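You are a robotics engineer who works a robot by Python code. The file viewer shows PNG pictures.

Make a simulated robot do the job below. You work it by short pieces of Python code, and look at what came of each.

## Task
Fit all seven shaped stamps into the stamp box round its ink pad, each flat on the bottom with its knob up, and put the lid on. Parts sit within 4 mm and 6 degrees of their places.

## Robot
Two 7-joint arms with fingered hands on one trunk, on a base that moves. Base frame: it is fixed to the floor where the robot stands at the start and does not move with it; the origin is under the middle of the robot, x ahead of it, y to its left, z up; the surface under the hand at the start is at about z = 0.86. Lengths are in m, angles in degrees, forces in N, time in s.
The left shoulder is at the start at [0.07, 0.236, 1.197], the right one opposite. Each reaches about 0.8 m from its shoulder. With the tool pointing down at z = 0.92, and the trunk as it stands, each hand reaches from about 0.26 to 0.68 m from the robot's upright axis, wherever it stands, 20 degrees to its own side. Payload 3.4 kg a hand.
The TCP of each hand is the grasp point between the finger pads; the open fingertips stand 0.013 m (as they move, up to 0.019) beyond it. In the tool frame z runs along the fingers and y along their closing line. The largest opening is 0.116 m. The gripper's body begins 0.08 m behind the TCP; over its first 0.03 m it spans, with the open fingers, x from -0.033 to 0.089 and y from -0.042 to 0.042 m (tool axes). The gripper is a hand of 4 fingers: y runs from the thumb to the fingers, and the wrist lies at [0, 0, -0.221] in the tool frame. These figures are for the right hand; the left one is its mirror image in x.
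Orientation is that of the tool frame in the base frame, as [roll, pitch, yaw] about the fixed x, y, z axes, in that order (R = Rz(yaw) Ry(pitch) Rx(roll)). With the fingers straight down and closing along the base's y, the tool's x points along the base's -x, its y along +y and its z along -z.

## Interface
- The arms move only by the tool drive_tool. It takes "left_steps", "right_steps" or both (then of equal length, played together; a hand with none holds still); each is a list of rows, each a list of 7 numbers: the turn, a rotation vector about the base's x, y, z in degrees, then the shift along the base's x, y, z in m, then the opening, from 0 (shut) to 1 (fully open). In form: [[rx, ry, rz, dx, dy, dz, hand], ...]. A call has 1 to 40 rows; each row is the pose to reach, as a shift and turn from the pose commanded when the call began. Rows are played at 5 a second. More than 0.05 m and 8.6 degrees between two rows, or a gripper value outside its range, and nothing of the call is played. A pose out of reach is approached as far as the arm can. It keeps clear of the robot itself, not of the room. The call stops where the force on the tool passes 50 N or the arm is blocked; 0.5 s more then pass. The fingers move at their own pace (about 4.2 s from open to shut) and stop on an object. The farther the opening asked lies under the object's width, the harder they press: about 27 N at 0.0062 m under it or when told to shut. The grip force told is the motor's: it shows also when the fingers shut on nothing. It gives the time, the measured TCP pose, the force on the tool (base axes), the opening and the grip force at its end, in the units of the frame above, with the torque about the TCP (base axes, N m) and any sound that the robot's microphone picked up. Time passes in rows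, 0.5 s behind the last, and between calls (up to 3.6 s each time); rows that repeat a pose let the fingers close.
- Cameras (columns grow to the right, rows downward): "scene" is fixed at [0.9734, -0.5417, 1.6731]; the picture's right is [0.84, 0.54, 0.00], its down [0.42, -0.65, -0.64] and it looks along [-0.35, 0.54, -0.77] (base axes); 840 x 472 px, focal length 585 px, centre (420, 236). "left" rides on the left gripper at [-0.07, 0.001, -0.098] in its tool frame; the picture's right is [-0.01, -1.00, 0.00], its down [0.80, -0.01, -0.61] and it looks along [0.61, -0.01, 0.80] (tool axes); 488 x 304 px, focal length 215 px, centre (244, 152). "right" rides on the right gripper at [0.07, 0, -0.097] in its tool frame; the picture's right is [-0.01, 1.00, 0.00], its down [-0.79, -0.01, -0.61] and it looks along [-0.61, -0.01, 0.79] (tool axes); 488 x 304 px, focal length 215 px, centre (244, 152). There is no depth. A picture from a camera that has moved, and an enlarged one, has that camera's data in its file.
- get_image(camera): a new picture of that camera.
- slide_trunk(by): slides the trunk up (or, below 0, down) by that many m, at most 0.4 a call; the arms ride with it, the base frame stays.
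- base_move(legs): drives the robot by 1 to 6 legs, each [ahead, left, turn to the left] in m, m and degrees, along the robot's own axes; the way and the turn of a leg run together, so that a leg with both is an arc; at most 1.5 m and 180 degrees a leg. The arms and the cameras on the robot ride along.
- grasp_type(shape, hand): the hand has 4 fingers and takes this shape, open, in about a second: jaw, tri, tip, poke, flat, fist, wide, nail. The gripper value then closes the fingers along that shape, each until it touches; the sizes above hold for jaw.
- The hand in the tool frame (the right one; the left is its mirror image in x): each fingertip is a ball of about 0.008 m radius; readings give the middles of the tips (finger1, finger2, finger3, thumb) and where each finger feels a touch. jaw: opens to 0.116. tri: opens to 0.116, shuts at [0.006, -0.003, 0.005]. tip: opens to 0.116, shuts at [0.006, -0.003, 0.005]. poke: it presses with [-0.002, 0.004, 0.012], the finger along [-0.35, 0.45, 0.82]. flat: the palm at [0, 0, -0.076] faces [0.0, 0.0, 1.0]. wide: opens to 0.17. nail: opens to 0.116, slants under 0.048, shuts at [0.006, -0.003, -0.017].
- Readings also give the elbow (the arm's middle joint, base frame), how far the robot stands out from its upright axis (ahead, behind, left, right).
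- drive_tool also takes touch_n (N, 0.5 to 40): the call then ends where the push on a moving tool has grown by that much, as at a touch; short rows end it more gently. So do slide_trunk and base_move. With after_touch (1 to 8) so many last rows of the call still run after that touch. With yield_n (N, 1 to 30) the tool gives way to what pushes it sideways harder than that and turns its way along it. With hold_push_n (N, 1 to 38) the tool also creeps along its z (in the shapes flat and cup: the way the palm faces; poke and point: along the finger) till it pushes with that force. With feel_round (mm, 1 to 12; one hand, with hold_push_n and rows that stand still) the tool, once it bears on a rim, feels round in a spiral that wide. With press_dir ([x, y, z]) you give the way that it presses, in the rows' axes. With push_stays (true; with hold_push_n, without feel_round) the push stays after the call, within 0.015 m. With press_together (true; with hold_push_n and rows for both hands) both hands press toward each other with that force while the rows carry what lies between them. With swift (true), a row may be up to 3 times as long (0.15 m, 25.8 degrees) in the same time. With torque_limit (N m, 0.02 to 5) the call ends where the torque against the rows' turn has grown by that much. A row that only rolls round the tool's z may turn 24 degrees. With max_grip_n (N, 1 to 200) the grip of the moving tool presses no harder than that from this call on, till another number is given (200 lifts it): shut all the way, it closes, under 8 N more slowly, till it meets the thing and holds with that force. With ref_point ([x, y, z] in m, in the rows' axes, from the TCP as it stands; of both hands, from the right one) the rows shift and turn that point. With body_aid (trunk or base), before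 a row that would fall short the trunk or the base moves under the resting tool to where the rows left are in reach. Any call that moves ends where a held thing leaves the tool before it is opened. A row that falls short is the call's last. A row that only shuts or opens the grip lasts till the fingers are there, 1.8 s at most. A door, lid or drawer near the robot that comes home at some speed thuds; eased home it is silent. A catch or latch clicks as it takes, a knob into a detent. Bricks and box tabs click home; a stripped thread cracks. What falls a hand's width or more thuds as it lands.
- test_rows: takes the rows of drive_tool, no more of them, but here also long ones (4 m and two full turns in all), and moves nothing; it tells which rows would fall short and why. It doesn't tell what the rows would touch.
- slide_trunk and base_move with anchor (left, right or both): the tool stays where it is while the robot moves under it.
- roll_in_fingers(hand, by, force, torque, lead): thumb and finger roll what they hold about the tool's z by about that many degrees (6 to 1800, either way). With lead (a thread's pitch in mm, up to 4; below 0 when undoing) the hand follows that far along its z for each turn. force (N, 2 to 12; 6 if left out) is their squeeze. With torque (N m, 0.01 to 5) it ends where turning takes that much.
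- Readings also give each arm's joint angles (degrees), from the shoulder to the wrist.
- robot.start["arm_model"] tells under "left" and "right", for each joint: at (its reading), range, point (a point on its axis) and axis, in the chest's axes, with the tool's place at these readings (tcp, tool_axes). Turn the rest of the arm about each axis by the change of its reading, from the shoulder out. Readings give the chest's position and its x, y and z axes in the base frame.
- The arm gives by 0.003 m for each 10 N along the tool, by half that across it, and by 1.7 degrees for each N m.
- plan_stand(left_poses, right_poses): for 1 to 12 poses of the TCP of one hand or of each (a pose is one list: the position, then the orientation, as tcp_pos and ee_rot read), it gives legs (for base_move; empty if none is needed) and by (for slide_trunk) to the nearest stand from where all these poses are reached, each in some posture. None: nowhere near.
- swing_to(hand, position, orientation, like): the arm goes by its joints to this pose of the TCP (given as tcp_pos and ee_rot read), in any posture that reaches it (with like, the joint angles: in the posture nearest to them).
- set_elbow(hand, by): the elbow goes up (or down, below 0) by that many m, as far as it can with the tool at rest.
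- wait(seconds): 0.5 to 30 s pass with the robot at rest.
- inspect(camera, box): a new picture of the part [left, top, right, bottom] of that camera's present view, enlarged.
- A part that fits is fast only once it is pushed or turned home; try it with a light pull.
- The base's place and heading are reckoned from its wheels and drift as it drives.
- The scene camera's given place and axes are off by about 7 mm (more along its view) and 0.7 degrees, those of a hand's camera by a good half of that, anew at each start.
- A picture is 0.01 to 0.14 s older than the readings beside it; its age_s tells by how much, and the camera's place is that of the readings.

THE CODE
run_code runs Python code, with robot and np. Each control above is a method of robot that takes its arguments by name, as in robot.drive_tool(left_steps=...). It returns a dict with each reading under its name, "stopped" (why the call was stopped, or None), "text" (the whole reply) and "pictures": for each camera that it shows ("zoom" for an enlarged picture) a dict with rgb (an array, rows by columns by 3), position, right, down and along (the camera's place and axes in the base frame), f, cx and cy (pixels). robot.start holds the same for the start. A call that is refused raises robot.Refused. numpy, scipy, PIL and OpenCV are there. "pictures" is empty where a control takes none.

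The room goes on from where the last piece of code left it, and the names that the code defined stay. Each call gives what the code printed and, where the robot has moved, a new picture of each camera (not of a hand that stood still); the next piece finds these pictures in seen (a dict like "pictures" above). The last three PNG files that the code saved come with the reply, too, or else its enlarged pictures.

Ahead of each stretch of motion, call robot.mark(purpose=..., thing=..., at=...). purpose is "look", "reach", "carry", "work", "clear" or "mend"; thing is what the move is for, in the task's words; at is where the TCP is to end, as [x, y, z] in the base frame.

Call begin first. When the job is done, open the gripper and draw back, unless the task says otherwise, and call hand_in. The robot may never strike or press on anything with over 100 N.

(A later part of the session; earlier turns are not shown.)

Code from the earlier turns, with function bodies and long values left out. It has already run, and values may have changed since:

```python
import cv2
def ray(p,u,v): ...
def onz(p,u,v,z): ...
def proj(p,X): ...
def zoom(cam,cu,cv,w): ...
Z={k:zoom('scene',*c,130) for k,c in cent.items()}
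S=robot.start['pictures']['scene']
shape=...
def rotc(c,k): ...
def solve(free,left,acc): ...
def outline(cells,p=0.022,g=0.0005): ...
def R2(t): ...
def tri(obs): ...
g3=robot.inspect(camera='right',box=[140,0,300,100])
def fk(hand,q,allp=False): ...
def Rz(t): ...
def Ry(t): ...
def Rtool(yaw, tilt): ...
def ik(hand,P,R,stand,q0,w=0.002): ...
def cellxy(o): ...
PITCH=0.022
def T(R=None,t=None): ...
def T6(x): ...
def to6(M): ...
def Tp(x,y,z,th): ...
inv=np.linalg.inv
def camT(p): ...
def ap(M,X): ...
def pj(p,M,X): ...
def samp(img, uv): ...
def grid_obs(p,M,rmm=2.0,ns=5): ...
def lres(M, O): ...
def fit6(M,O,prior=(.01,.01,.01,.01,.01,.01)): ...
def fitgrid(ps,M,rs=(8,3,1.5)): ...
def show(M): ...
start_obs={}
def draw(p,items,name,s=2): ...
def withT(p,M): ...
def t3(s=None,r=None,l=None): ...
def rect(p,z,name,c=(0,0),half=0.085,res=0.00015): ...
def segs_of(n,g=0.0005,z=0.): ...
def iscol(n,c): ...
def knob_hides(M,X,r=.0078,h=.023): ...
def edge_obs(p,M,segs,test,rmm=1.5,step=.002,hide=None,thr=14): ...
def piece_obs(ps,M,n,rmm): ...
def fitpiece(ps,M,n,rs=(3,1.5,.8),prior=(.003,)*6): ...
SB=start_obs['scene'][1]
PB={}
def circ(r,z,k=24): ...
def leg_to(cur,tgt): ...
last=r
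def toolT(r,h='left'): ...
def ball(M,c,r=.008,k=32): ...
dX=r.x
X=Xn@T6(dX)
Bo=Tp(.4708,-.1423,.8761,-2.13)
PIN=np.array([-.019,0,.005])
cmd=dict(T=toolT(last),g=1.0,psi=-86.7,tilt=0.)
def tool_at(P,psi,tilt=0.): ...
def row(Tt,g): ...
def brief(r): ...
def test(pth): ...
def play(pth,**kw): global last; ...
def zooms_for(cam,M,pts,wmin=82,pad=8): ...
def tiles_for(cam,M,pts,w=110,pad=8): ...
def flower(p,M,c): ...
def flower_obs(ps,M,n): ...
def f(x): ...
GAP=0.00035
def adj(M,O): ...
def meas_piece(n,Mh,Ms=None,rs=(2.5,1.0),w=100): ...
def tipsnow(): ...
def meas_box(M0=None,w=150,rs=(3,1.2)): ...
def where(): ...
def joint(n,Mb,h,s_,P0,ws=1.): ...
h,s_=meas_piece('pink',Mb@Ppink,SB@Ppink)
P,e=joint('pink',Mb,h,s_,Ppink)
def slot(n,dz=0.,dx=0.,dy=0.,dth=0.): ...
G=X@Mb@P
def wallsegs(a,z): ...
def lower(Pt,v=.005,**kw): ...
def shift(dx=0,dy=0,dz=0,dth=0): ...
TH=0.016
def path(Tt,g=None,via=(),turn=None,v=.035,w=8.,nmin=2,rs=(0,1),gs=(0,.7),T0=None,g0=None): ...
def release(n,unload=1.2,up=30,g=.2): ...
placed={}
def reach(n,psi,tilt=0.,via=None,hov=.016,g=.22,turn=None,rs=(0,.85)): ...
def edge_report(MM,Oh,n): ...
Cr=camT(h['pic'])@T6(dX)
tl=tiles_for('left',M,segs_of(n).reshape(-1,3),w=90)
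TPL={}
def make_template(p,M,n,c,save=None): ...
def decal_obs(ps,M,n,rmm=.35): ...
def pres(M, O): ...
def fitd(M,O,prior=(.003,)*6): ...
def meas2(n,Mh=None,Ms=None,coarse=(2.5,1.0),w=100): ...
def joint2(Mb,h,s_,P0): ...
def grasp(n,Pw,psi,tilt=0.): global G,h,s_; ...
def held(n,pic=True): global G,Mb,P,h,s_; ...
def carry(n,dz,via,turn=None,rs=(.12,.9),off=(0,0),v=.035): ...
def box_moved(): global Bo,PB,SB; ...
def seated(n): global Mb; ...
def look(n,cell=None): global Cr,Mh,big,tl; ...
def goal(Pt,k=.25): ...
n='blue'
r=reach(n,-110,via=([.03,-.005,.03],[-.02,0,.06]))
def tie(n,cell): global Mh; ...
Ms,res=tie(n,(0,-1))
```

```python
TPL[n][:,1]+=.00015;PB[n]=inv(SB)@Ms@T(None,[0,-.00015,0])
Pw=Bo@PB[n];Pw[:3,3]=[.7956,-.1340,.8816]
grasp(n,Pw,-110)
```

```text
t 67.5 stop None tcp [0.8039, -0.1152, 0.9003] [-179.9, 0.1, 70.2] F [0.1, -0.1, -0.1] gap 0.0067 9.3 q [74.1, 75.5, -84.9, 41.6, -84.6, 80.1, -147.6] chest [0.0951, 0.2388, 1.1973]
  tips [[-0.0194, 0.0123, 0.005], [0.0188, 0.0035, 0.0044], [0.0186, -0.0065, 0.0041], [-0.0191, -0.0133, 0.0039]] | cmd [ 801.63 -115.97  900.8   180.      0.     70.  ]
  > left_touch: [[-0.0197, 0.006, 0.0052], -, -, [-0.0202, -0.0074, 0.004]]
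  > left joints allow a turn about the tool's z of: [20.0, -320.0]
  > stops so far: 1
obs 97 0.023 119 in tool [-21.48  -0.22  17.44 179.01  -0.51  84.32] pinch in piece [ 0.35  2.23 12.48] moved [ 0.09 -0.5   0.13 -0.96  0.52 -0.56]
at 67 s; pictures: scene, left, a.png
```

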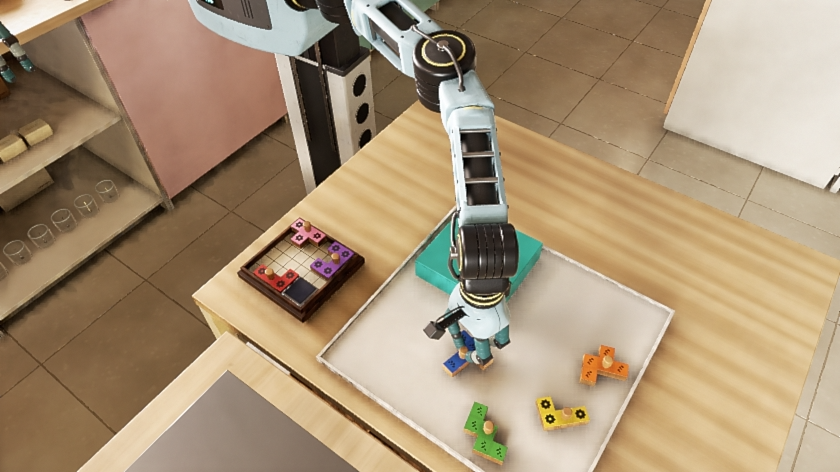

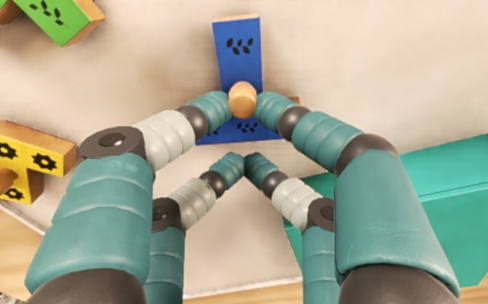

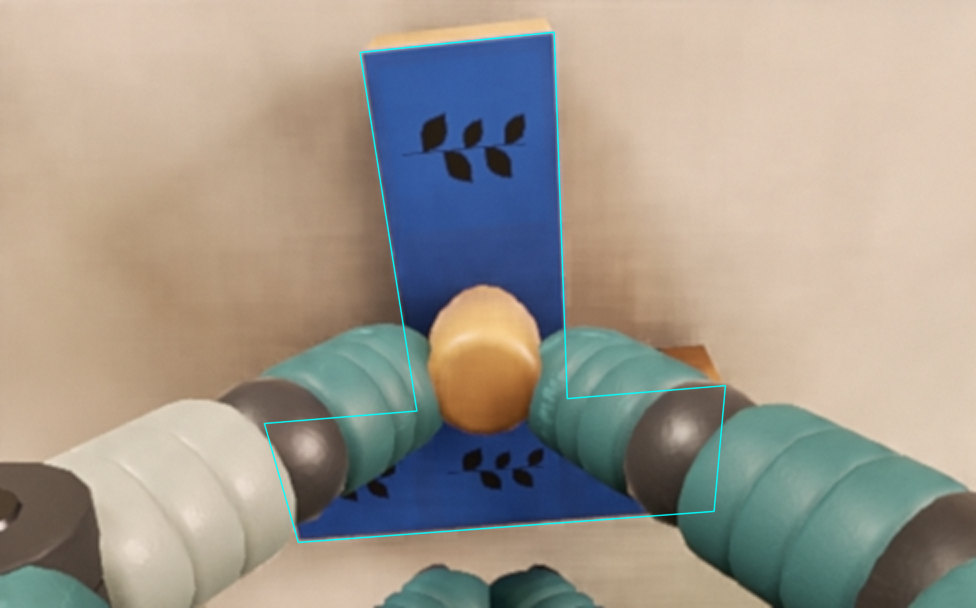

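```python
def clearance(n,pth):
    """least gap (mm) between the carried stamp and the knobs in the box along a path"""
    from matplotlib.path import Path as MP
    return None
def knob_gap(n,pth):
    O=outline(shape[n],PITCH,GAP).astype(np.float32)*1000;best=99
    Ts=[q[0] for q in pth]
    for A,B in zip(Ts[:-1],Ts[1:]):
        for s in (0,.33,.66,1):
            Q=A@T6(to6(inv(A)@B)*s);Mi=inv(inv(Bo)@Q@G)
            for k,Pk in placed.items():
                c=ap(Mi@Pk,[0,0,.0185])*1000;d=-cv2.pointPolygonTest(O,(float(c[0]),float(c[1])),True)-7;dz=-16-c[2]
                best=min(best,np.hypot(max(d,0),max(dz,0)) if max(d,dz)>0 else max(d,dz))
    return best
def carry(n,dz,via,turn=None,rs=(.12,.9),off=(0,0),v=.035):
    Tt=Bo@slot(n,dz,*off)@inv(G);p0=ap(cmd['T'],PIN);p1=ap(Tt,PIN)
    pth=path(Tt,0,via=[p0+a for a in via[0]]+[p1+a for a in via[1]],v=v,rs=rs,turn=turn)
    kg=knob_gap(n,pth);print(len(pth),'knob gap',round(kg,1),np.array([ap(q[0],PIN) for q in pth[::2]]).round(3).tolist())
    t=robot.test_rows(left_steps=[row(*q) for q in pth])['text']
    if not t.startswith('every row') or kg<2.6: print(t);return
    robot.mark(purpose='carry',thing=n+' stamp',at=(Bo@slot(n)@inv(G))[:3,3].tolist())
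    return play(pth)
r=carry(n,.022,([[0,0,.07],[0,-.005,.08]],[[0,0,.05],[0,0,.05],[0,0,.045],[0,0,.04]]),turn=102,rs=(.08,.85),off=(-.001,.001))
if r: held(n)
```

```text
21 knob gap 6.3 [[0.795, -0.134, 0.903], [0.783, -0.136, 0.936], [0.737, -0.141, 0.957], [0.687, -0.147, 0.965], [0.636, -0.152, 0.969], [0.586, -0.158, 0.972], [0.535, -0.163, 0.973], [0.484, -0.168, 0.973], [0.436, -0.172, 0.962], [0.433, -0.173, 0.933], [0.433, -0.173, 0.927]]
t 72.2 stop None tcp [0.4127, -0.1699, 0.9311] [179.7, -0.9, 172.0] F [0.6, -0.6, -0.3] gap 0.0062 6.6 q [77.8, 70.3, -84.0, 113.4, -95.1, 86.3, 31.8] chest [0.0943, 0.2384, 1.1964]
  tips [[-0.0194, 0.0123, 0.005], [0.0186, 0.005, 0.0045], [0.0186, -0.0065, 0.0041], [-0.0191, -0.0133, 0.0039]] | cmd [ 414.68 -170.01  931.92  179.59   -1.04  172.19]
  > left_touch: [[-0.0199, 0.0057, 0.0046], -, -, [-0.0199, -0.0066, 0.0048]]
  > left joints allow a turn about the tool's z of: [200.0, -140.0]
  > stops so far: 1
grid 69 0.029 tool: vision [ 413.77 -170.01  931.18  179.51   -0.99  172.09] cam reading [ 414.   -169.49  931.22  179.59   -0.91  171.94] reading [ 412.7 -169.9  931.1  179.7   -0.9  172. ] cmd [ 414.68 -170.01  931.92  179.59   -1.04  172.19]
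obs 74 98 0.034 hand only [-34.31 -32.21  37.15  -1.06  -0.07  91.09] 
in tool [-22.18  -0.29  17.3  177.86  -0.64  83.15] in box [-34.21 -32.2   37.4   -1.21   0.04  91.06] 
off slot (box axes) mm [-1.21  0.8  21.4 ] deg [-0.03 -1.21  1.06] by cmd [-0.32  0.86 22.12]
at 72 s; pictures: scene, left, a.png, b.png
```

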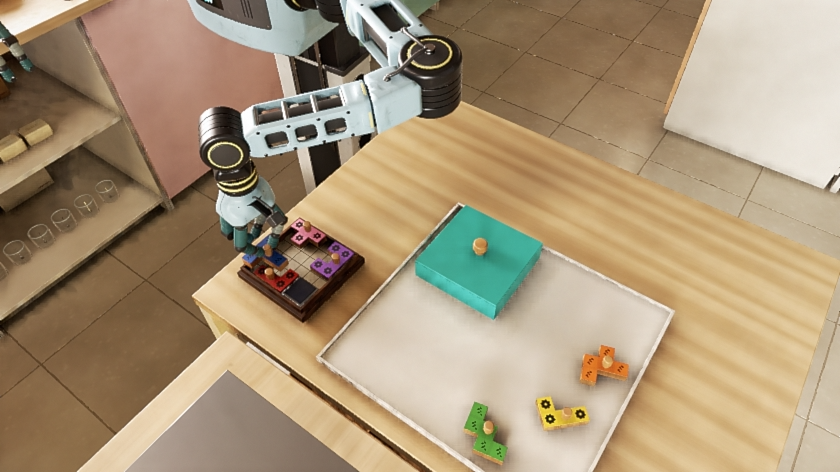

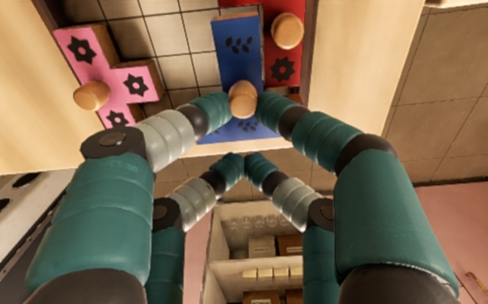

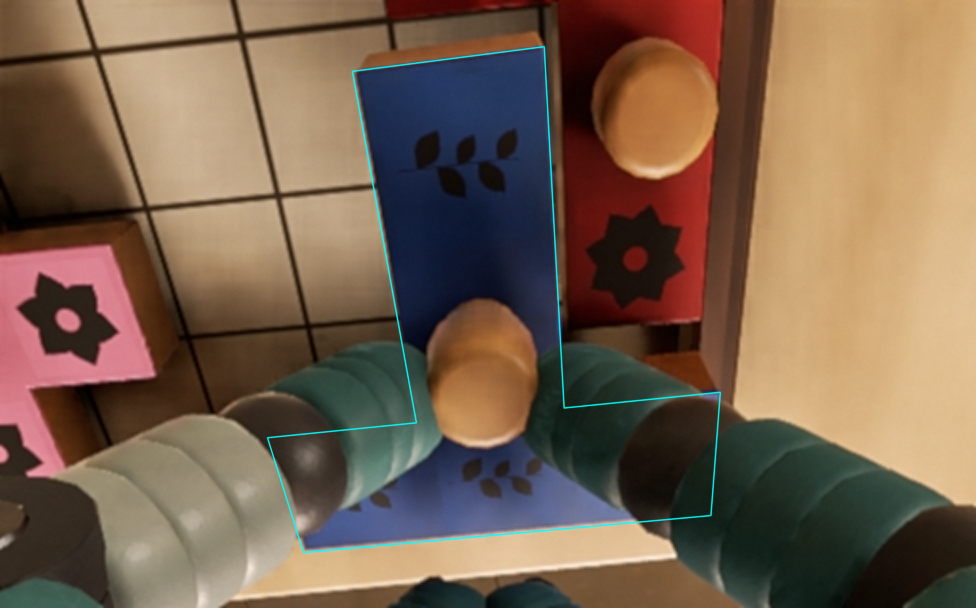

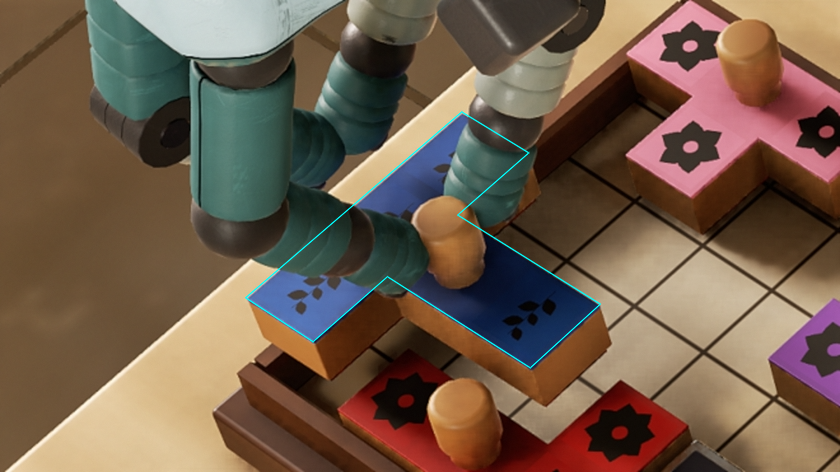

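```python
r=lower(slot(n,.005,.0001,.0001),touch_n=3);held(n)
```

```text
t 74.3 stop None tcp [0.4172, -0.17, 0.9145] [179.7, -2.1, 171.1] F [-0.4, 0.8, -0.9] gap 0.0062 7.1 q [76.0, 70.4, -84.6, 112.1, -95.5, 83.7, 29.4] chest [0.0943, 0.2383, 1.1964]
  tips [[-0.0194, 0.0123, 0.005], [0.0186, 0.005, 0.0045], [0.0186, -0.0065, 0.0041], [-0.0191, -0.0133, 0.0039]] | cmd [ 415.73 -170.39  915.43  179.66   -2.22  171.07]
  > left_touch: [[-0.02, 0.0067, 0.0054], -, -, [-0.0204, -0.0068, 0.0043]]
  > left joints allow a turn about the tool's z of: [200.0, -140.0]
  > stops so far: 1
grid 114 0.008 tool: vision [ 415.34 -170.44  915.41  179.63   -2.    171.03] cam reading [ 415.12 -169.42  915.97  179.64   -1.9   170.97] reading [ 417.2 -170.   914.5  179.7   -2.1  171.1] cmd [ 415.73 -170.39  915.43  179.66   -2.22  171.07]
obs 66 104 0.029 hand only [-33.08 -32.97  21.09   0.08   0.25  90.04] 
in tool [-22.11  -0.27  17.56 177.94  -0.36  83.16] in box [-33.07 -32.94  20.99  -0.12  -0.24  89.99] 
off slot (box axes) mm [-0.07  0.06  4.99] deg [ 0.24 -0.12 -0.01] by cmd [0.25 0.15 4.92]
at 74 s; pictures: scene, left, a.png, b.png
```

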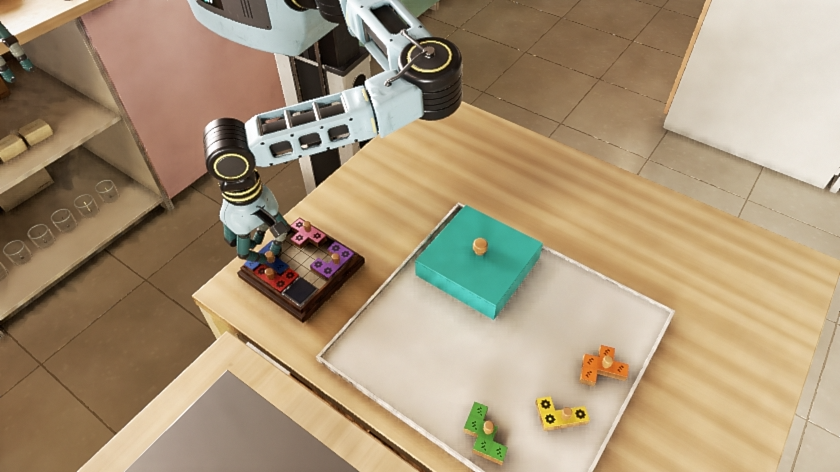

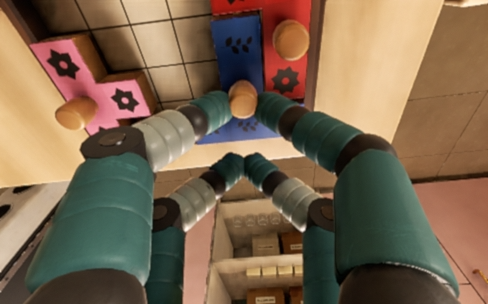

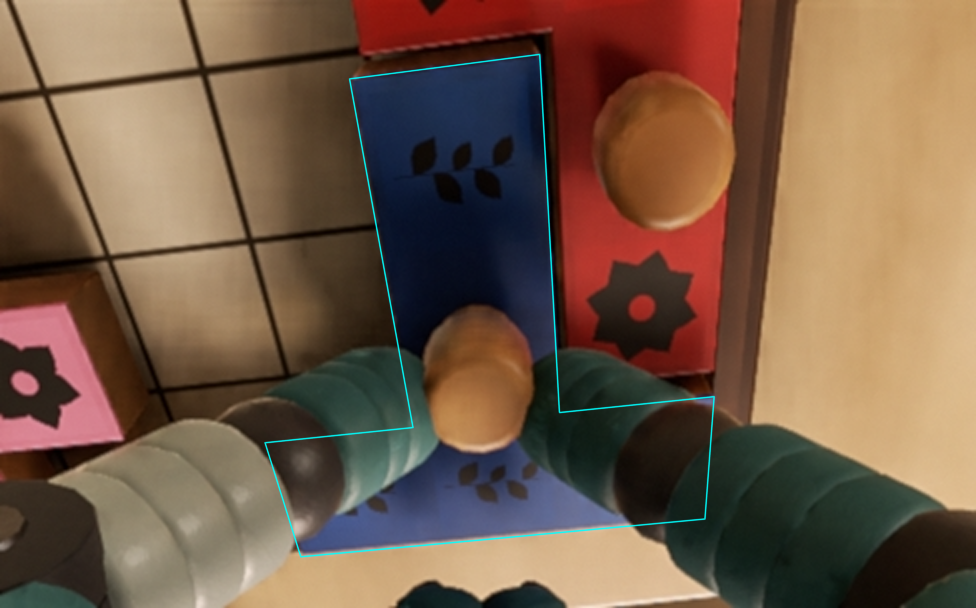

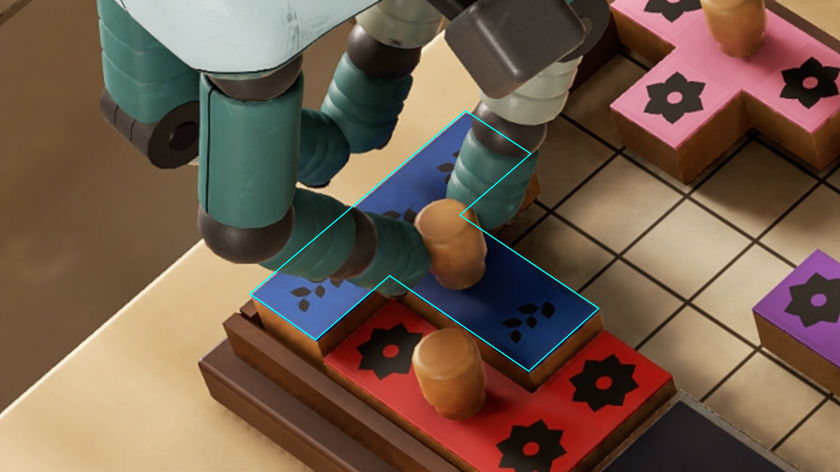

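```python
r=play(path(shift(-.55,-.6,-3.9),None,nmin=3),touch_n=3);held(n,False)
if not r['stopped'] and P[2,3]<TH+.0022:
    r=release('blue stamp',unload=0.6);seated(n)
```

```text
t 75.2 stop None tcp [0.4154, -0.1712, 0.9112] [179.7, -2.1, 171.1] F [0.9, -0.1, 0.0] gap 0.0062 6.9 q [75.6, 70.1, -84.8, 111.9, -95.9, 83.2, 29.5] chest [0.0943, 0.2383, 1.1964]
  tips [[-0.0194, 0.0123, 0.005], [0.0186, 0.005, 0.0045], [0.0186, -0.0065, 0.0041], [-0.0191, -0.0133, 0.0039]] | cmd [ 415.15 -170.97  911.53  179.66   -2.22  171.07]
  > left_touch: [[-0.0197, 0.0061, 0.0058], -, -, [-0.02, -0.0072, 0.0034]]
  > left joints allow a turn about the tool's z of: [200.0, -140.0]
  > stops so far: 1
grid 113 0.004 tool: vision [ 414.92 -170.5   911.74  179.66   -2.04  171.02] cam reading [ 415.11 -170.61  911.48  179.6    -1.91  171.02] reading [ 415.4 -171.2  911.2  179.7   -2.1  171.1] cmd [ 415.15 -170.97  911.53  179.66   -2.22  171.07]
obs 70 104 0.025 hand only [-33.51 -33.04  17.38   0.02   0.14  90.01] 
in tool [-22.08  -0.29  17.61 177.95  -0.34  83.14] in box [-33.54 -33.03  17.25  -0.06  -0.24  90.  ] 
off slot (box axes) mm [-0.54 -0.03  1.25] deg [ 0.24 -0.06  0.  ] by cmd [-0.34 -0.47  0.97]
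t 77.9 stop None tcp [0.4141, -0.1712, 0.9398] [179.7, -2.1, 171.1] F [-0.3, 0.1, 0.1] gap 0.0233 0.0 q [78.0, 70.6, -82.5, 112.8, -93.4, 87.2, 29.6] chest [0.0942, 0.2383, 1.1964]
  tips [[-0.0189, 0.0191, 0.0057], [0.0188, 0.0198, 0.0051], [0.0185, -0.0198, 0.0042], [-0.019, -0.0192, 0.0045]] | cmd [ 415.15 -170.97  941.53  179.66   -2.22  171.07]
  > left joints allow a turn about the tool's z of: [200.0, -140.0]
  > stops so far: 1
box shift in scene view [-0.   -0.    0.    0.    0.    0.01] 80
grid 75 0.004 tool: vision [ 414.88 -171.17  940.35  179.68   -1.97  171.01] cam reading [ 414.82 -170.11  940.09  179.53   -1.93  170.95] reading [ 414.1 -171.2  939.8  179.7   -2.1  171.1] cmd [ 415.15 -170.97  941.53  179.66   -2.22  171.07]
blue seated: off slot mm [-0.36  0.11 -0.05] deg [ 0.04  0.08 -0.53] 115 181 0.019
at 78 s; pictures: scene, left, a.png
```

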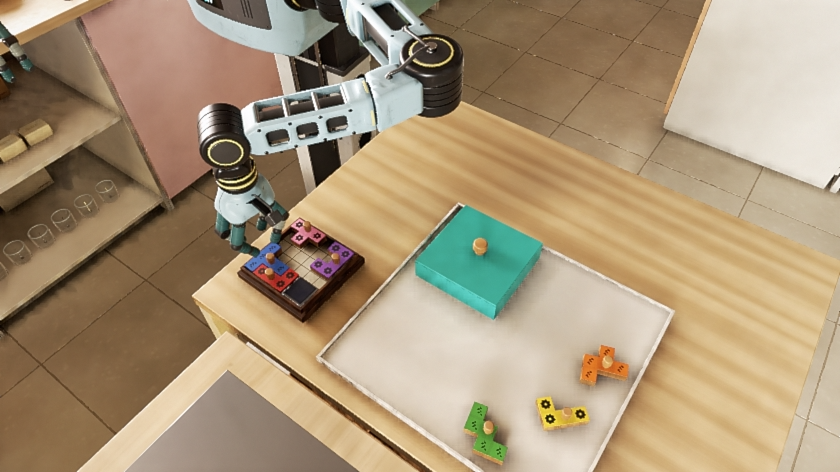

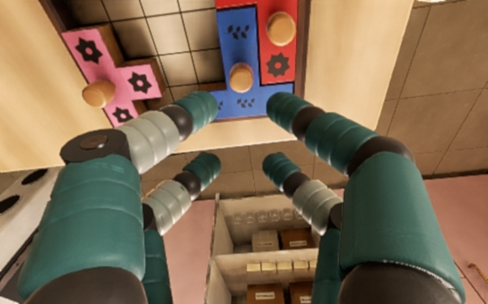

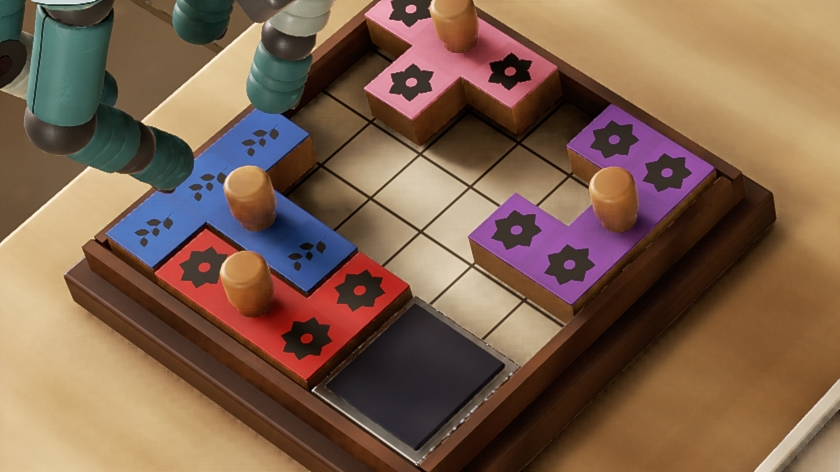

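```python
print('counter corner',tri([(withT(S,Tp(.4615,-.148,.876,-4.05)@inv(start_obs['scene'][1])),226,333),(g3['pictures']['zoom'],255,143)]))
for k in ('green','yellow','orange'): print(k,show(Bo@PB[k]))
FRONT=np.array([-.019,0,.005]);REAR=np.array([.019,0,.005]);PIN=REAR
qn=np.array(last['left_joint angles'])
for k,by,tilt in (('yellow',0.0,26),('yellow',0.0,28),('orange',0.05,29),('orange',0.05,31)):
    st=(0.094,by,-90.5,1.197);sh=np.array(st[:2])+R2(st[2])@[0.0664,0.2367];Pw=Bo@PB[k];v=Pw[:2,3]-sh;az=np.degrees(np.arctan2(v[1],v[0]))
    Tg=tool_at(Pw[:3,3]+[0,0,.015],az,tilt);qa,ea=ik('left',Tg[:3,3],Tg[:3,:3],st,qn)
    Tpl=Bo@slot(k)@inv(Pw)@Tg;qb,eb=ik('left',Tpl[:3,3],Tpl[:3,:3],(0.096,0.25,-90.5,1.197),qn)
    print(k,tilt,round(az),qa.round(),round(ea,1),qb.round(),round(eb,1))
    Dm=Tp(.0945,.2385,0,-86.65)@inv(Tp(st[0],st[1],0,st[2]))
    Th=Dm@T(None,[0,0,.045])@Tg;p0=ap(cmd['T'],PIN);p1=ap(Th,PIN)
    pth=path(Th,.22,via=[p0+[.05,0,.06],p1+[-.05,0,.07]],v=.04)+[(Dm@Tg,.22)]
    Dq=Tp(.0945,.2385,0,-86.65)@inv(Tp(.096,.25,0,-90.5))
    print(robot.test_rows(left_steps=[row(*q) for q in pth+[(Th,0),(Dq@T(None,[0,0,.05])@Tpl,0),(Dq@Tpl,0)]])['text'])
```

```text
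counter corner (array([ 0.4333, -0.3066,  0.8493]), [0.0018, 0.0018])
green [ 885.94 -211.81  882.      0.      0.     10.63]
yellow [ 964.73 -132.81  882.      0.     -0.     44.1 ]
orange [978.96 -25.12 882.    -0.    -0.    18.86]
yellow 26 -6 [ 47. 101. -99.  39. -51.  42. -72.] 0.0 [  84.   93. -100.  128. -126.   72.   -8.] 0.0
every row is in reach
left fingertips at the last pose, as now bent (base frame): [[0.566, -0.15, 0.923], [0.544, -0.124, 0.907], [0.513, -0.151, 0.908], [0.537, -0.176, 0.923]]
yellow 28 -6 [ 48. 103. -99.  44. -56.  38. -68.] 0.0 [  86.   93. -103.  129. -129.   72.   -6.] 0.0
every row is in reach
left fingertips at the last pose, as now bent (base frame): [[0.565, -0.15, 0.924], [0.544, -0.124, 0.907], [0.513, -0.151, 0.908], [0.537, -0.175, 0.925]]
orange 29 -1 [ 14. 101. -96.  39. -11.  33. -85.] 0.0 [  75.   87.  -93.  134. -129.   92.   30.] 0.0
every row is in reach
left fingertips at the last pose, as now bent (base frame): [[0.543, -0.086, 0.925], [0.511, -0.075, 0.907], [0.499, -0.113, 0.908], [0.531, -0.123, 0.925]]
orange 31 -1 [ 12. 103. -95.  44. -12.  29. -85.] 0.0 [  75.   86.  -94.  135. -131.   94.   32.] 0.0
every row is in reach
left fingertips at the last pose, as now bent (base frame): [[0.542, -0.086, 0.926], [0.511, -0.075, 0.907], [0.499, -0.113, 0.908], [0.531, -0.122, 0.926]]
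at 78 s; pictures: scene
```

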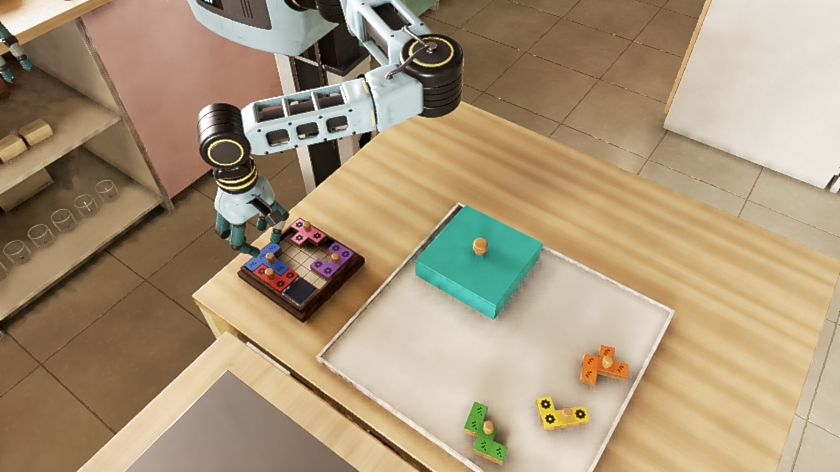

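```python
def baseT(r=None):
    r=r or last;ax=np.array(r['chest axes'])
    return Tp(r['chest position'][0],r['chest position'][1],0,np.degrees(np.arctan2(ax[0][1],ax[0][0])))
def drive_base(tgt):
    global last
    b=show(baseT());r=robot.base_move(legs=[leg_to((b[0]/1000,b[1]/1000,b[5]),tgt)]);last=r
    Cq=camT(robot.get_image(camera='left')['pictures']['left'])@T6(dX)@inv(X)
    cmd['T']=toolT(r)@T6(to6(inv(toolT(r))@Cq)/2);brief(r);print(r['robot x, y, heading']);return r
n='yellow';st=(0.094,0.0,-90.5);az,tilt=-6,26;HG=.015
Pw=Bo@PB[n];Tg=tool_at(Pw[:3,3]+[0,0,HG],az,tilt)
Th=baseT()@inv(Tp(st[0],st[1],0,st[2]))@T(None,[0,0,.04])@Tg;p0=ap(cmd['T'],PIN);p1=ap(Th,PIN)
pth=path(Th,.22,via=[p0+[.05,0.02,.06],p1+[-.06,-.03,.07]],v=.042);print(np.array([ap(q[0],PIN) for q in pth[::2]]).round(3).tolist());test(pth)
robot.mark(purpose='reach',thing='yellow stamp',at=Tg[:3,3].tolist())
r=play(pth)
if not r['stopped']: r=drive_base(st)
```

```text
[[0.404, -0.164, 0.944], [0.451, -0.139, 0.963], [0.519, -0.1, 0.975], [0.588, -0.06, 0.982], [0.656, -0.02, 0.985], [0.724, 0.02, 0.986], [0.793, 0.061, 0.983], [0.861, 0.101, 0.975], [0.928, 0.14, 0.961], [0.965, 0.161, 0.943], [0.972, 0.164, 0.937]]
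every row is in reach
left fingertips at the last pose, as now bent (base frame): [[1.007, 0.182, 0.953], [0.973, 0.184, 0.937], [0.971, 0.144, 0.938], [1.006, 0.144, 0.953]]
t 82.6 stop None tcp [0.9885, 0.1632, 0.9505] [-179.7, 25.8, 178.0] F [-0.4, -0.2, 0.0] gap 0.025 0.1 q [90.4, 107.2, -102.8, 43.0, -90.7, 57.1, -66.7] chest [0.0964, 0.2389, 1.1987]
  tips [[-0.0189, 0.0204, 0.0044], [0.0187, 0.0208, 0.0054], [0.0192, -0.0215, 0.003], [-0.0191, -0.0203, 0.0048]] | cmd [ 986.73  163.4   949.82 -180.     26.    177.83]
  > left joints allow a turn about the tool's z of: [100.0, -240.0]
  > stops so far: 1
t 85.2 stop None tcp [0.9795, -0.1344, 0.949] [-179.7, 26.0, 174.2] F [-0.7, 0.2, 0.9] gap 0.025 0.0 q [90.3, 107.4, -102.9, 43.4, -90.8, 56.9, -66.5] chest [0.0942, 0.0004, 1.1965]
  tips [[-0.0189, 0.0204, 0.0044], [0.0187, 0.0208, 0.0054], [0.0192, -0.0215, 0.003], [-0.0191, -0.0203, 0.0048]] | cmd [ 979.09 -134.13  948.91 -179.72   26.04  174.14]
  > stops so far: 1
[0.0934, -0.0025, -90.5]
at 85 s; pictures: scene, right, left
```

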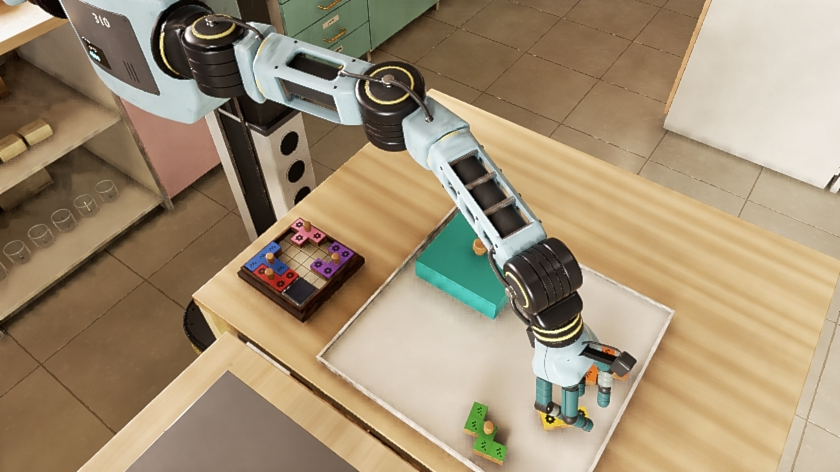

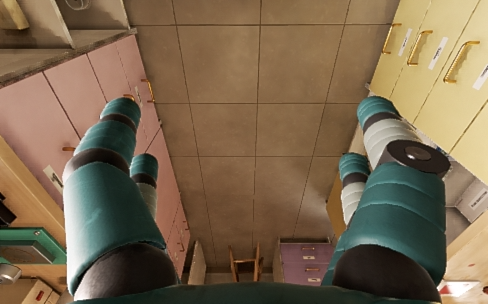

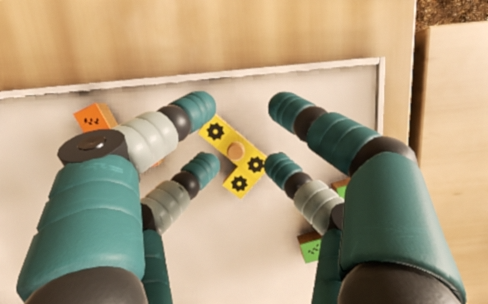

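```python
def rebase_on_knob(n,uv):
    global Bo
    p=robot.get_image(camera='left')['pictures']['left'];q=withT(p,camT(p)@T6(dX));k=onz(q,*uv,Bo[2,3]+.0059+.018)
    d=k[:2]-(Bo@PB[n])[:2,3];print('drift',d*1000);Bo=T(None,[*d,0])@Bo
rebase_on_knob(n,(236,151));look(n)
```

```text
drift [1.8293 4.2959]
flowers 3 tpl 69 obs 190 0.021 free [ 965.27 -128.08  881.86    0.03   -0.09   44.07] 
expected [ 966.56 -128.51  882.      0.     -0.     44.1 ] by cmd [ 965.62 -128.38  881.93    0.02    0.04   44.13] cam reading [ 965.27 -128.08  881.83] reading [ 965.97 -128.68  882.03]
at 85 s; pictures: b.png, a.png
```

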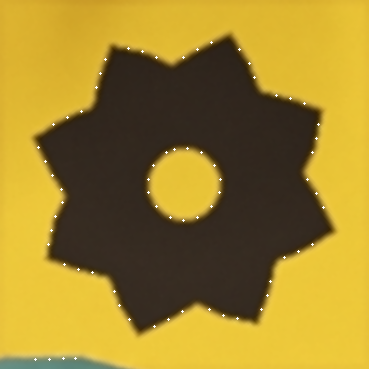

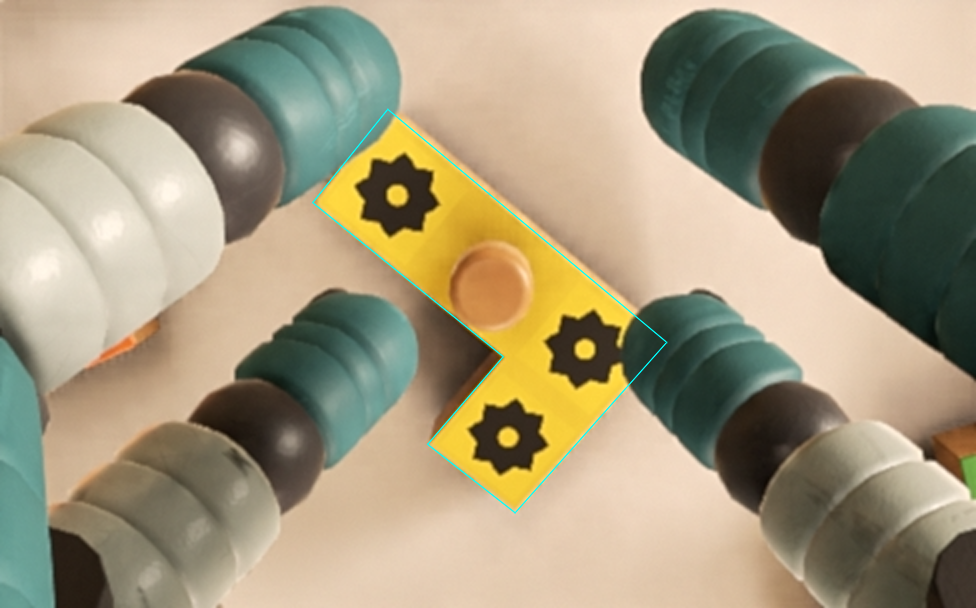

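```python
TPL[n]=TPL[n][np.hypot(TPL[n][:,0],TPL[n][:,1])<.0084]
Ms=SB@PB[n]
for rm in (.6,.3): O=decal_obs([Z[n]],Ms,n,rm);Ms,e=fitd(Ms,O,(.003,.003,100,100,100,.003))
PB[n]=inv(SB)@Ms
def pregrasp(n,az,tilt):
    global Pw,Bo
    Pw=cmd['T']@X@Mh;Pw=Tp(*Pw[:3,3],show(Pw)[5]);Bo=Pw@inv(PB[n])
    Tt=tool_at(Pw[:3,3]+[0,0,HG+.0005],az,tilt)@T(None,[0,-.0003,0]);p0=ap(cmd['T'],PIN);p1=ap(Tt,PIN);c=np.r_[p1[:2],p0[2]-.005]
    r=play(path(Tt,None,via=[c,c],v=.012,nmin=5,rs=(0,.5)));return around(n)
def around(n):
    global h,Gp
    h,_=meas2(n,inv(cmd['T']@X)@Pw);Gp=X@h['M'];d=ap(inv(Gp),PIN)
    w=Rz(show(Pw)[5])@d*1000
    print('obs',len(h['O']),round(h['e'],3),'pinch from knob foot (world axes)',w.round(2),'level',show(toolT(last)@Gp))
    draw(h['pic'],[(h['M'],segs_of(n,GAP),(0,255,255)),(h['M'],circ(.007,HG),(0,255,0))]+[(inv(X),ball(inv(X),t),(255,0,0)) for t in tipsnow()],'a.png',2)
    return w
w=pregrasp(n,az,tilt)
SL=SB@PB[n]@inv(Gp);p=zooms_for('scene',SB@PB[n],segs_of(n).reshape(-1,3),wmin=100)
draw(p,[(SB@PB[n],segs_of(n),(0,255,255))]+[(SL,ball(SL,t),(255,0,0)) for t in tipsnow()],'b.png',1)
```

```text
t 86.8 stop None tcp [0.9801, -0.1318, 0.9094] [-179.7, 26.1, 174.2] F [0.6, -0.8, 0.3] gap 0.025 0.2 q [94.4, 104.5, -117.1, 38.9, -81.8, 50.1, -68.7] chest [0.0935, -0.0005, 1.1959]
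  tips [[-0.0189, 0.0204, 0.0044], [0.0187, 0.0208, 0.0054], [0.0192, -0.0215, 0.003], [-0.0191, -0.0203, 0.0048]] | cmd [ 980.39 -130.23  910.25  180.     26.    174.  ]
  > left joints allow a turn about the tool's z of: [100.0, -240.0]
  > stops so far: 1
obs 179 0.011 pinch from knob foot (world axes) [ 0.13 -1.22 15.69] level [ 965.21 -129.1   880.86   -0.06   -0.09   44.15]
at 87 s; pictures: scene, left, a.png, b.png
```

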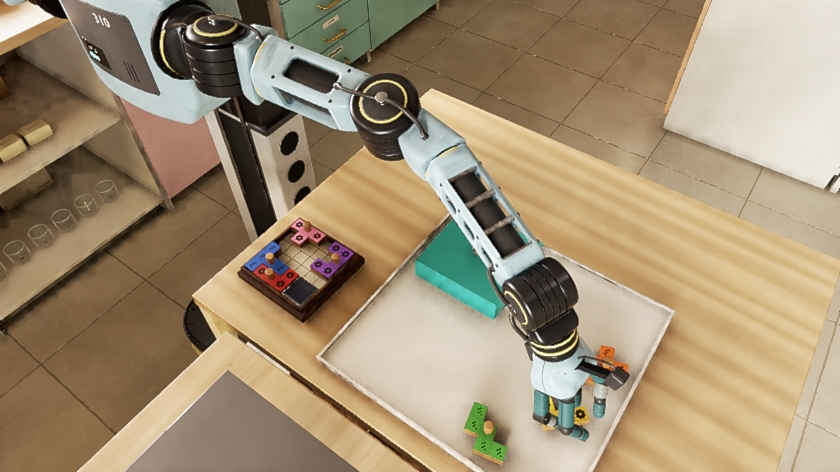

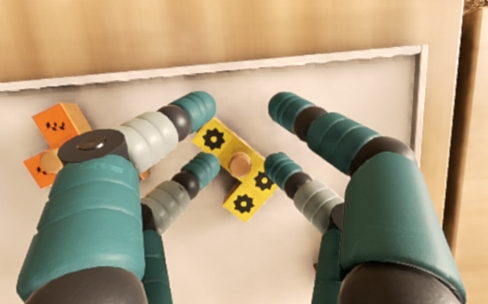

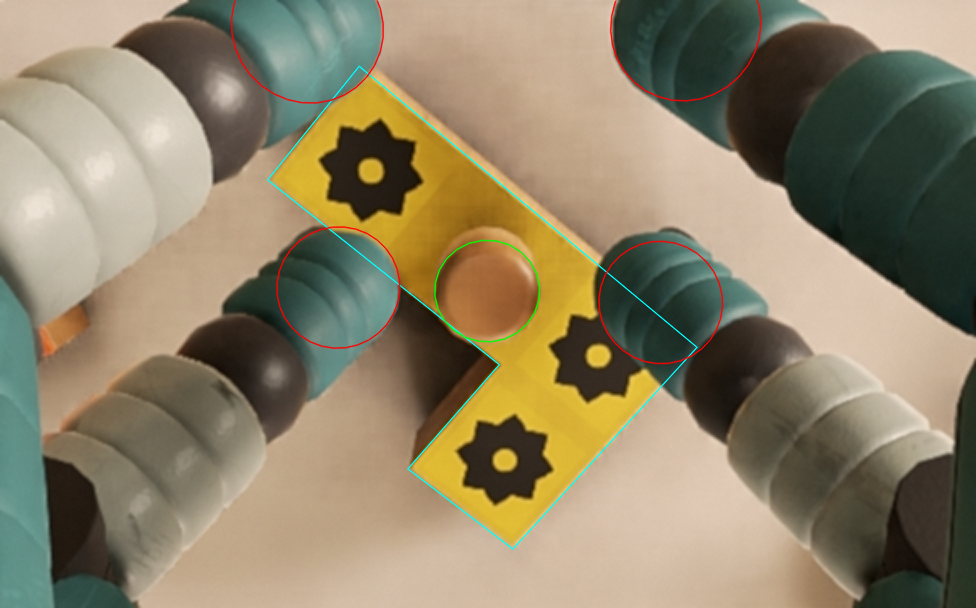

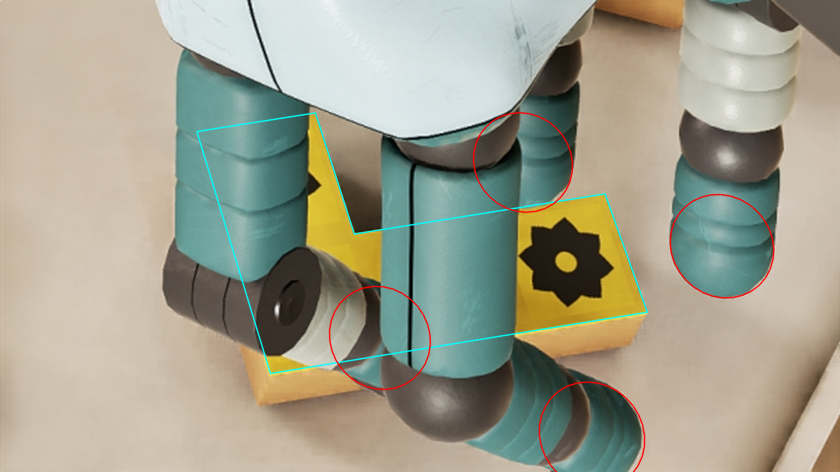

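```python
def close(n,dx=0,dy=0,dz=0):
    global G,h,s_
    Tt=T(None,np.array([dx,dy,dz])/1000)@cmd['T']
    play([(Tt,.18),(Tt,0.)],max_grip_n=15)
    h,s_=meas2(n,inv(X)@Gp,SB@PB[n]);G=X@h['M']
    print('obs',len(h['O']),round(h['e'],3),len(s_['O']),'in tool',show(G),'pinch in piece',(ap(inv(G),PIN)*1000).round(2),'level',show(toolT(last)@G),'moved',to6(inv(PB[n])@inv(SB)@s_['M']).round(2))
    draw(h['pic'],[(h['M'],segs_of(n,GAP),(0,255,255))],'a.png',2)
close(n,.15,.6,-.5)
```

```text
t 88.9 stop None tcp [0.9808, -0.1316, 0.9104] [-179.8, 26.1, 174.2] F [0.5, -0.1, 0.6] gap 0.0017 3.5 q [94.4, 104.6, -117.2, 38.9, -81.7, 50.1, -68.8] chest [0.0935, -0.0004, 1.1959]
  tips [[-0.0192, 0.0062, 0.0038], [0.0192, 0.0139, 0.004], [0.0189, -0.0123, 0.0037], [-0.0188, -0.0054, 0.0047]] | cmd [ 980.54 -129.63  909.75  180.     26.    174.  ]
  > left_touch: [-, [0.0178, 0.0072, 0.0052], [0.0191, -0.007, 0.0043], -]
  > left joints allow a turn about the tool's z of: [100.0, -240.0]
  > stops so far: 1
obs 123 0.015 42 in tool [  25.68   -0.04   18.65 -159.51  -16.43  127.61] pinch in piece [ 0.08  0.06 15.19] level [ 966.01 -130.21  882.36   -0.02   -0.06   43.56] moved [-0.08  0.01  0.03  0.08 -0.04 -0.67]
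at 89 s; pictures: scene, left, a.png
```

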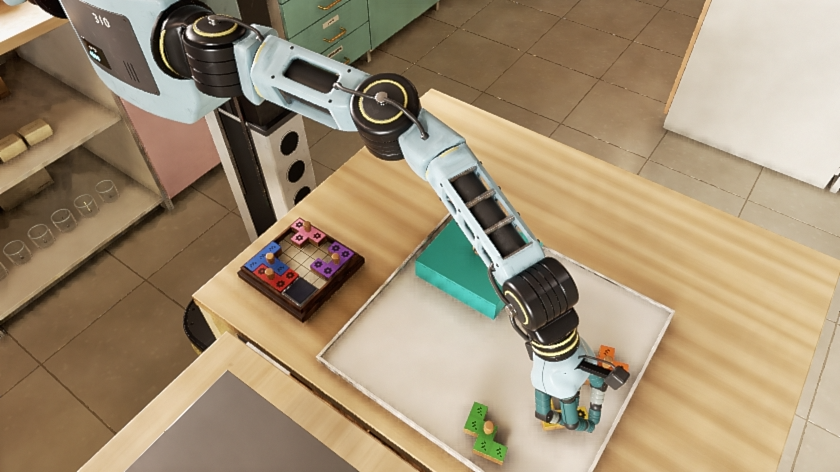

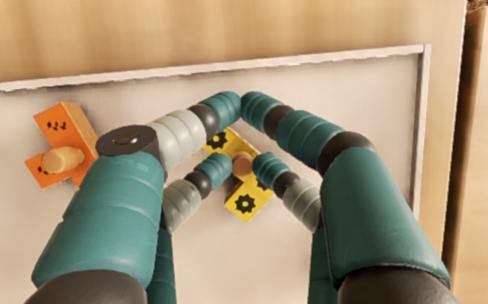

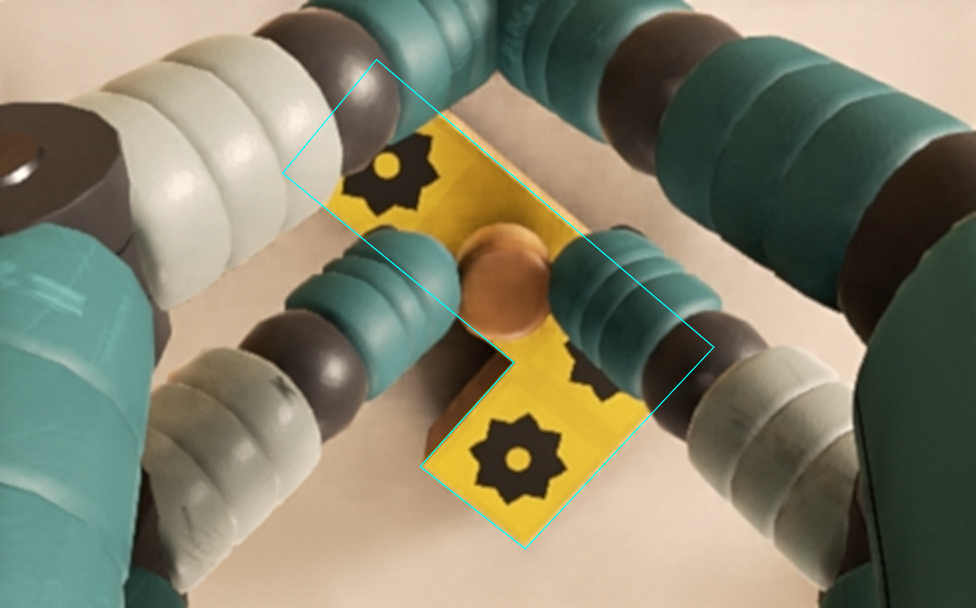

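```python
robot.mark(purpose='carry',thing='yellow stamp',at=(Bo@slot(n)@inv(G))[:3,3].tolist())
r=play(path(T(None,[-.004,0,.025])@cmd['T'],None,v=.012,nmin=4))
h,_=meas2(n,inv(X)@G);print(show(G),show(X@h['M']),(ap(inv(X@h['M']),PIN)*1000).round(2));G=X@h['M'];print(show(toolT(last)@G))
draw(h['pic'],[(h['M'],segs_of(n,GAP),(0,255,255))],'a.png',2)
```

```text
t 90.2 stop None tcp [0.9758, -0.132, 0.9345] [-179.9, 26.1, 174.2] F [0.6, -0.2, -0.3] gap 0.0026 3.0 q [89.3, 107.9, -106.4, 44.4, -87.8, 53.9, -65.9] chest [0.0936, -0.0004, 1.1959]
  tips [[-0.0194, 0.0074, 0.004], [0.0192, 0.0139, 0.004], [0.0189, -0.0123, 0.0037], [-0.0187, -0.0058, 0.0041]] | cmd [ 976.54 -129.63  934.75  180.     26.    174.  ]
  > left_touch: [-, [0.0182, 0.0062, 0.0043], [0.0194, -0.0061, 0.0035], -]
  > left joints allow a turn about the tool's z of: [100.0, -230.0]
  > stops so far: 1
[  25.68   -0.04   18.65 -159.51  -16.43  127.61] [  25.2    -0.03   19.25 -161.54  -15.39  128.82] [-0.02  0.12 15.54]
[ 961.71 -130.63  906.13   -1.65   -1.51   42.87]
at 90 s; pictures: scene, left, a.png
```

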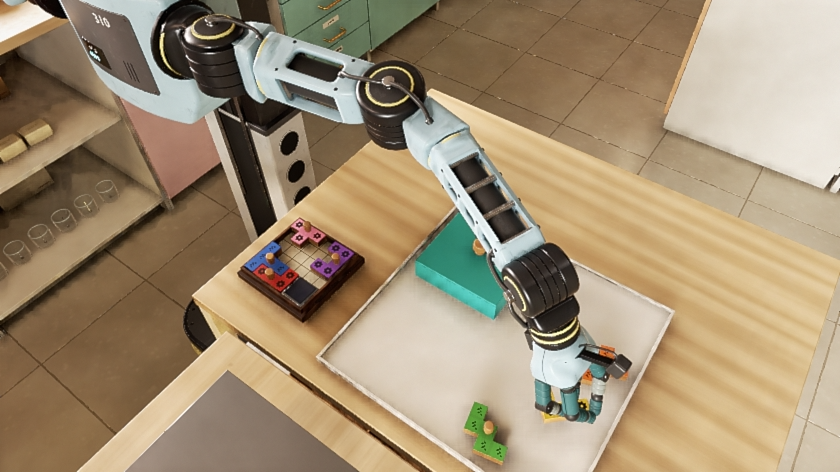

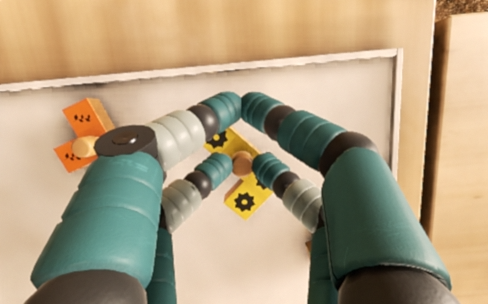

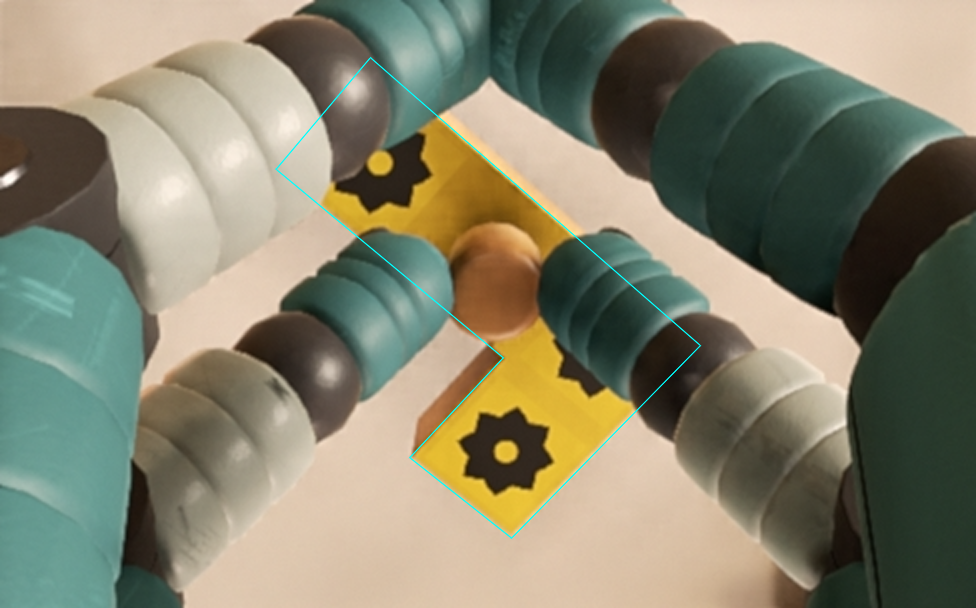

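```python
def inhand():
    global G,h
    h,_=meas2(n,inv(X)@G);G2=X@h['M'];print('change in hand',to6(G2@inv(G))[3:].round(2),'pinch in piece',(ap(inv(G2),PIN)*1000).round(2),'world',show(toolT(last)@G2),len(h['O']),round(h['e'],3));G=G2
    draw(h['pic'],[(h['M'],segs_of(n,GAP),(0,255,255))],'a.png',2)
r=play(path(T(None,[-.09,-.01,.012])@cmd['T'],None,v=.025,nmin=4),max_grip_n=200);inhand()
```

```text
t 92.2 stop None tcp [0.8859, -0.1417, 0.9488] [-179.9, 26.1, 174.2] F [0.5, 1.2, -0.4] gap 0.0036 2.9 q [80.5, 126.8, -96.9, 84.4, -102.6, 57.3, -40.9] chest [0.0933, -0.0002, 1.1956]
  tips [[-0.0194, 0.0074, 0.004], [0.0192, 0.0139, 0.004], [0.0189, -0.0123, 0.0037], [-0.0187, -0.0058, 0.0041]] | cmd [ 886.54 -139.63  946.75  180.     26.    174.  ]
  > left_touch: [-, [0.0177, 0.0068, 0.0047], [0.0186, -0.0066, 0.0043], -]
  > left joints allow a turn about the tool's z of: [130.0, -220.0]
  > stops so far: 1
change in hand [ 0.04 -0.01  0.04] pinch in piece [-0.03  0.12 15.56] world [ 871.82 -140.33  920.4    -1.68   -1.51   42.81] 114 0.024
at 92 s; pictures: scene, left, a.png
```

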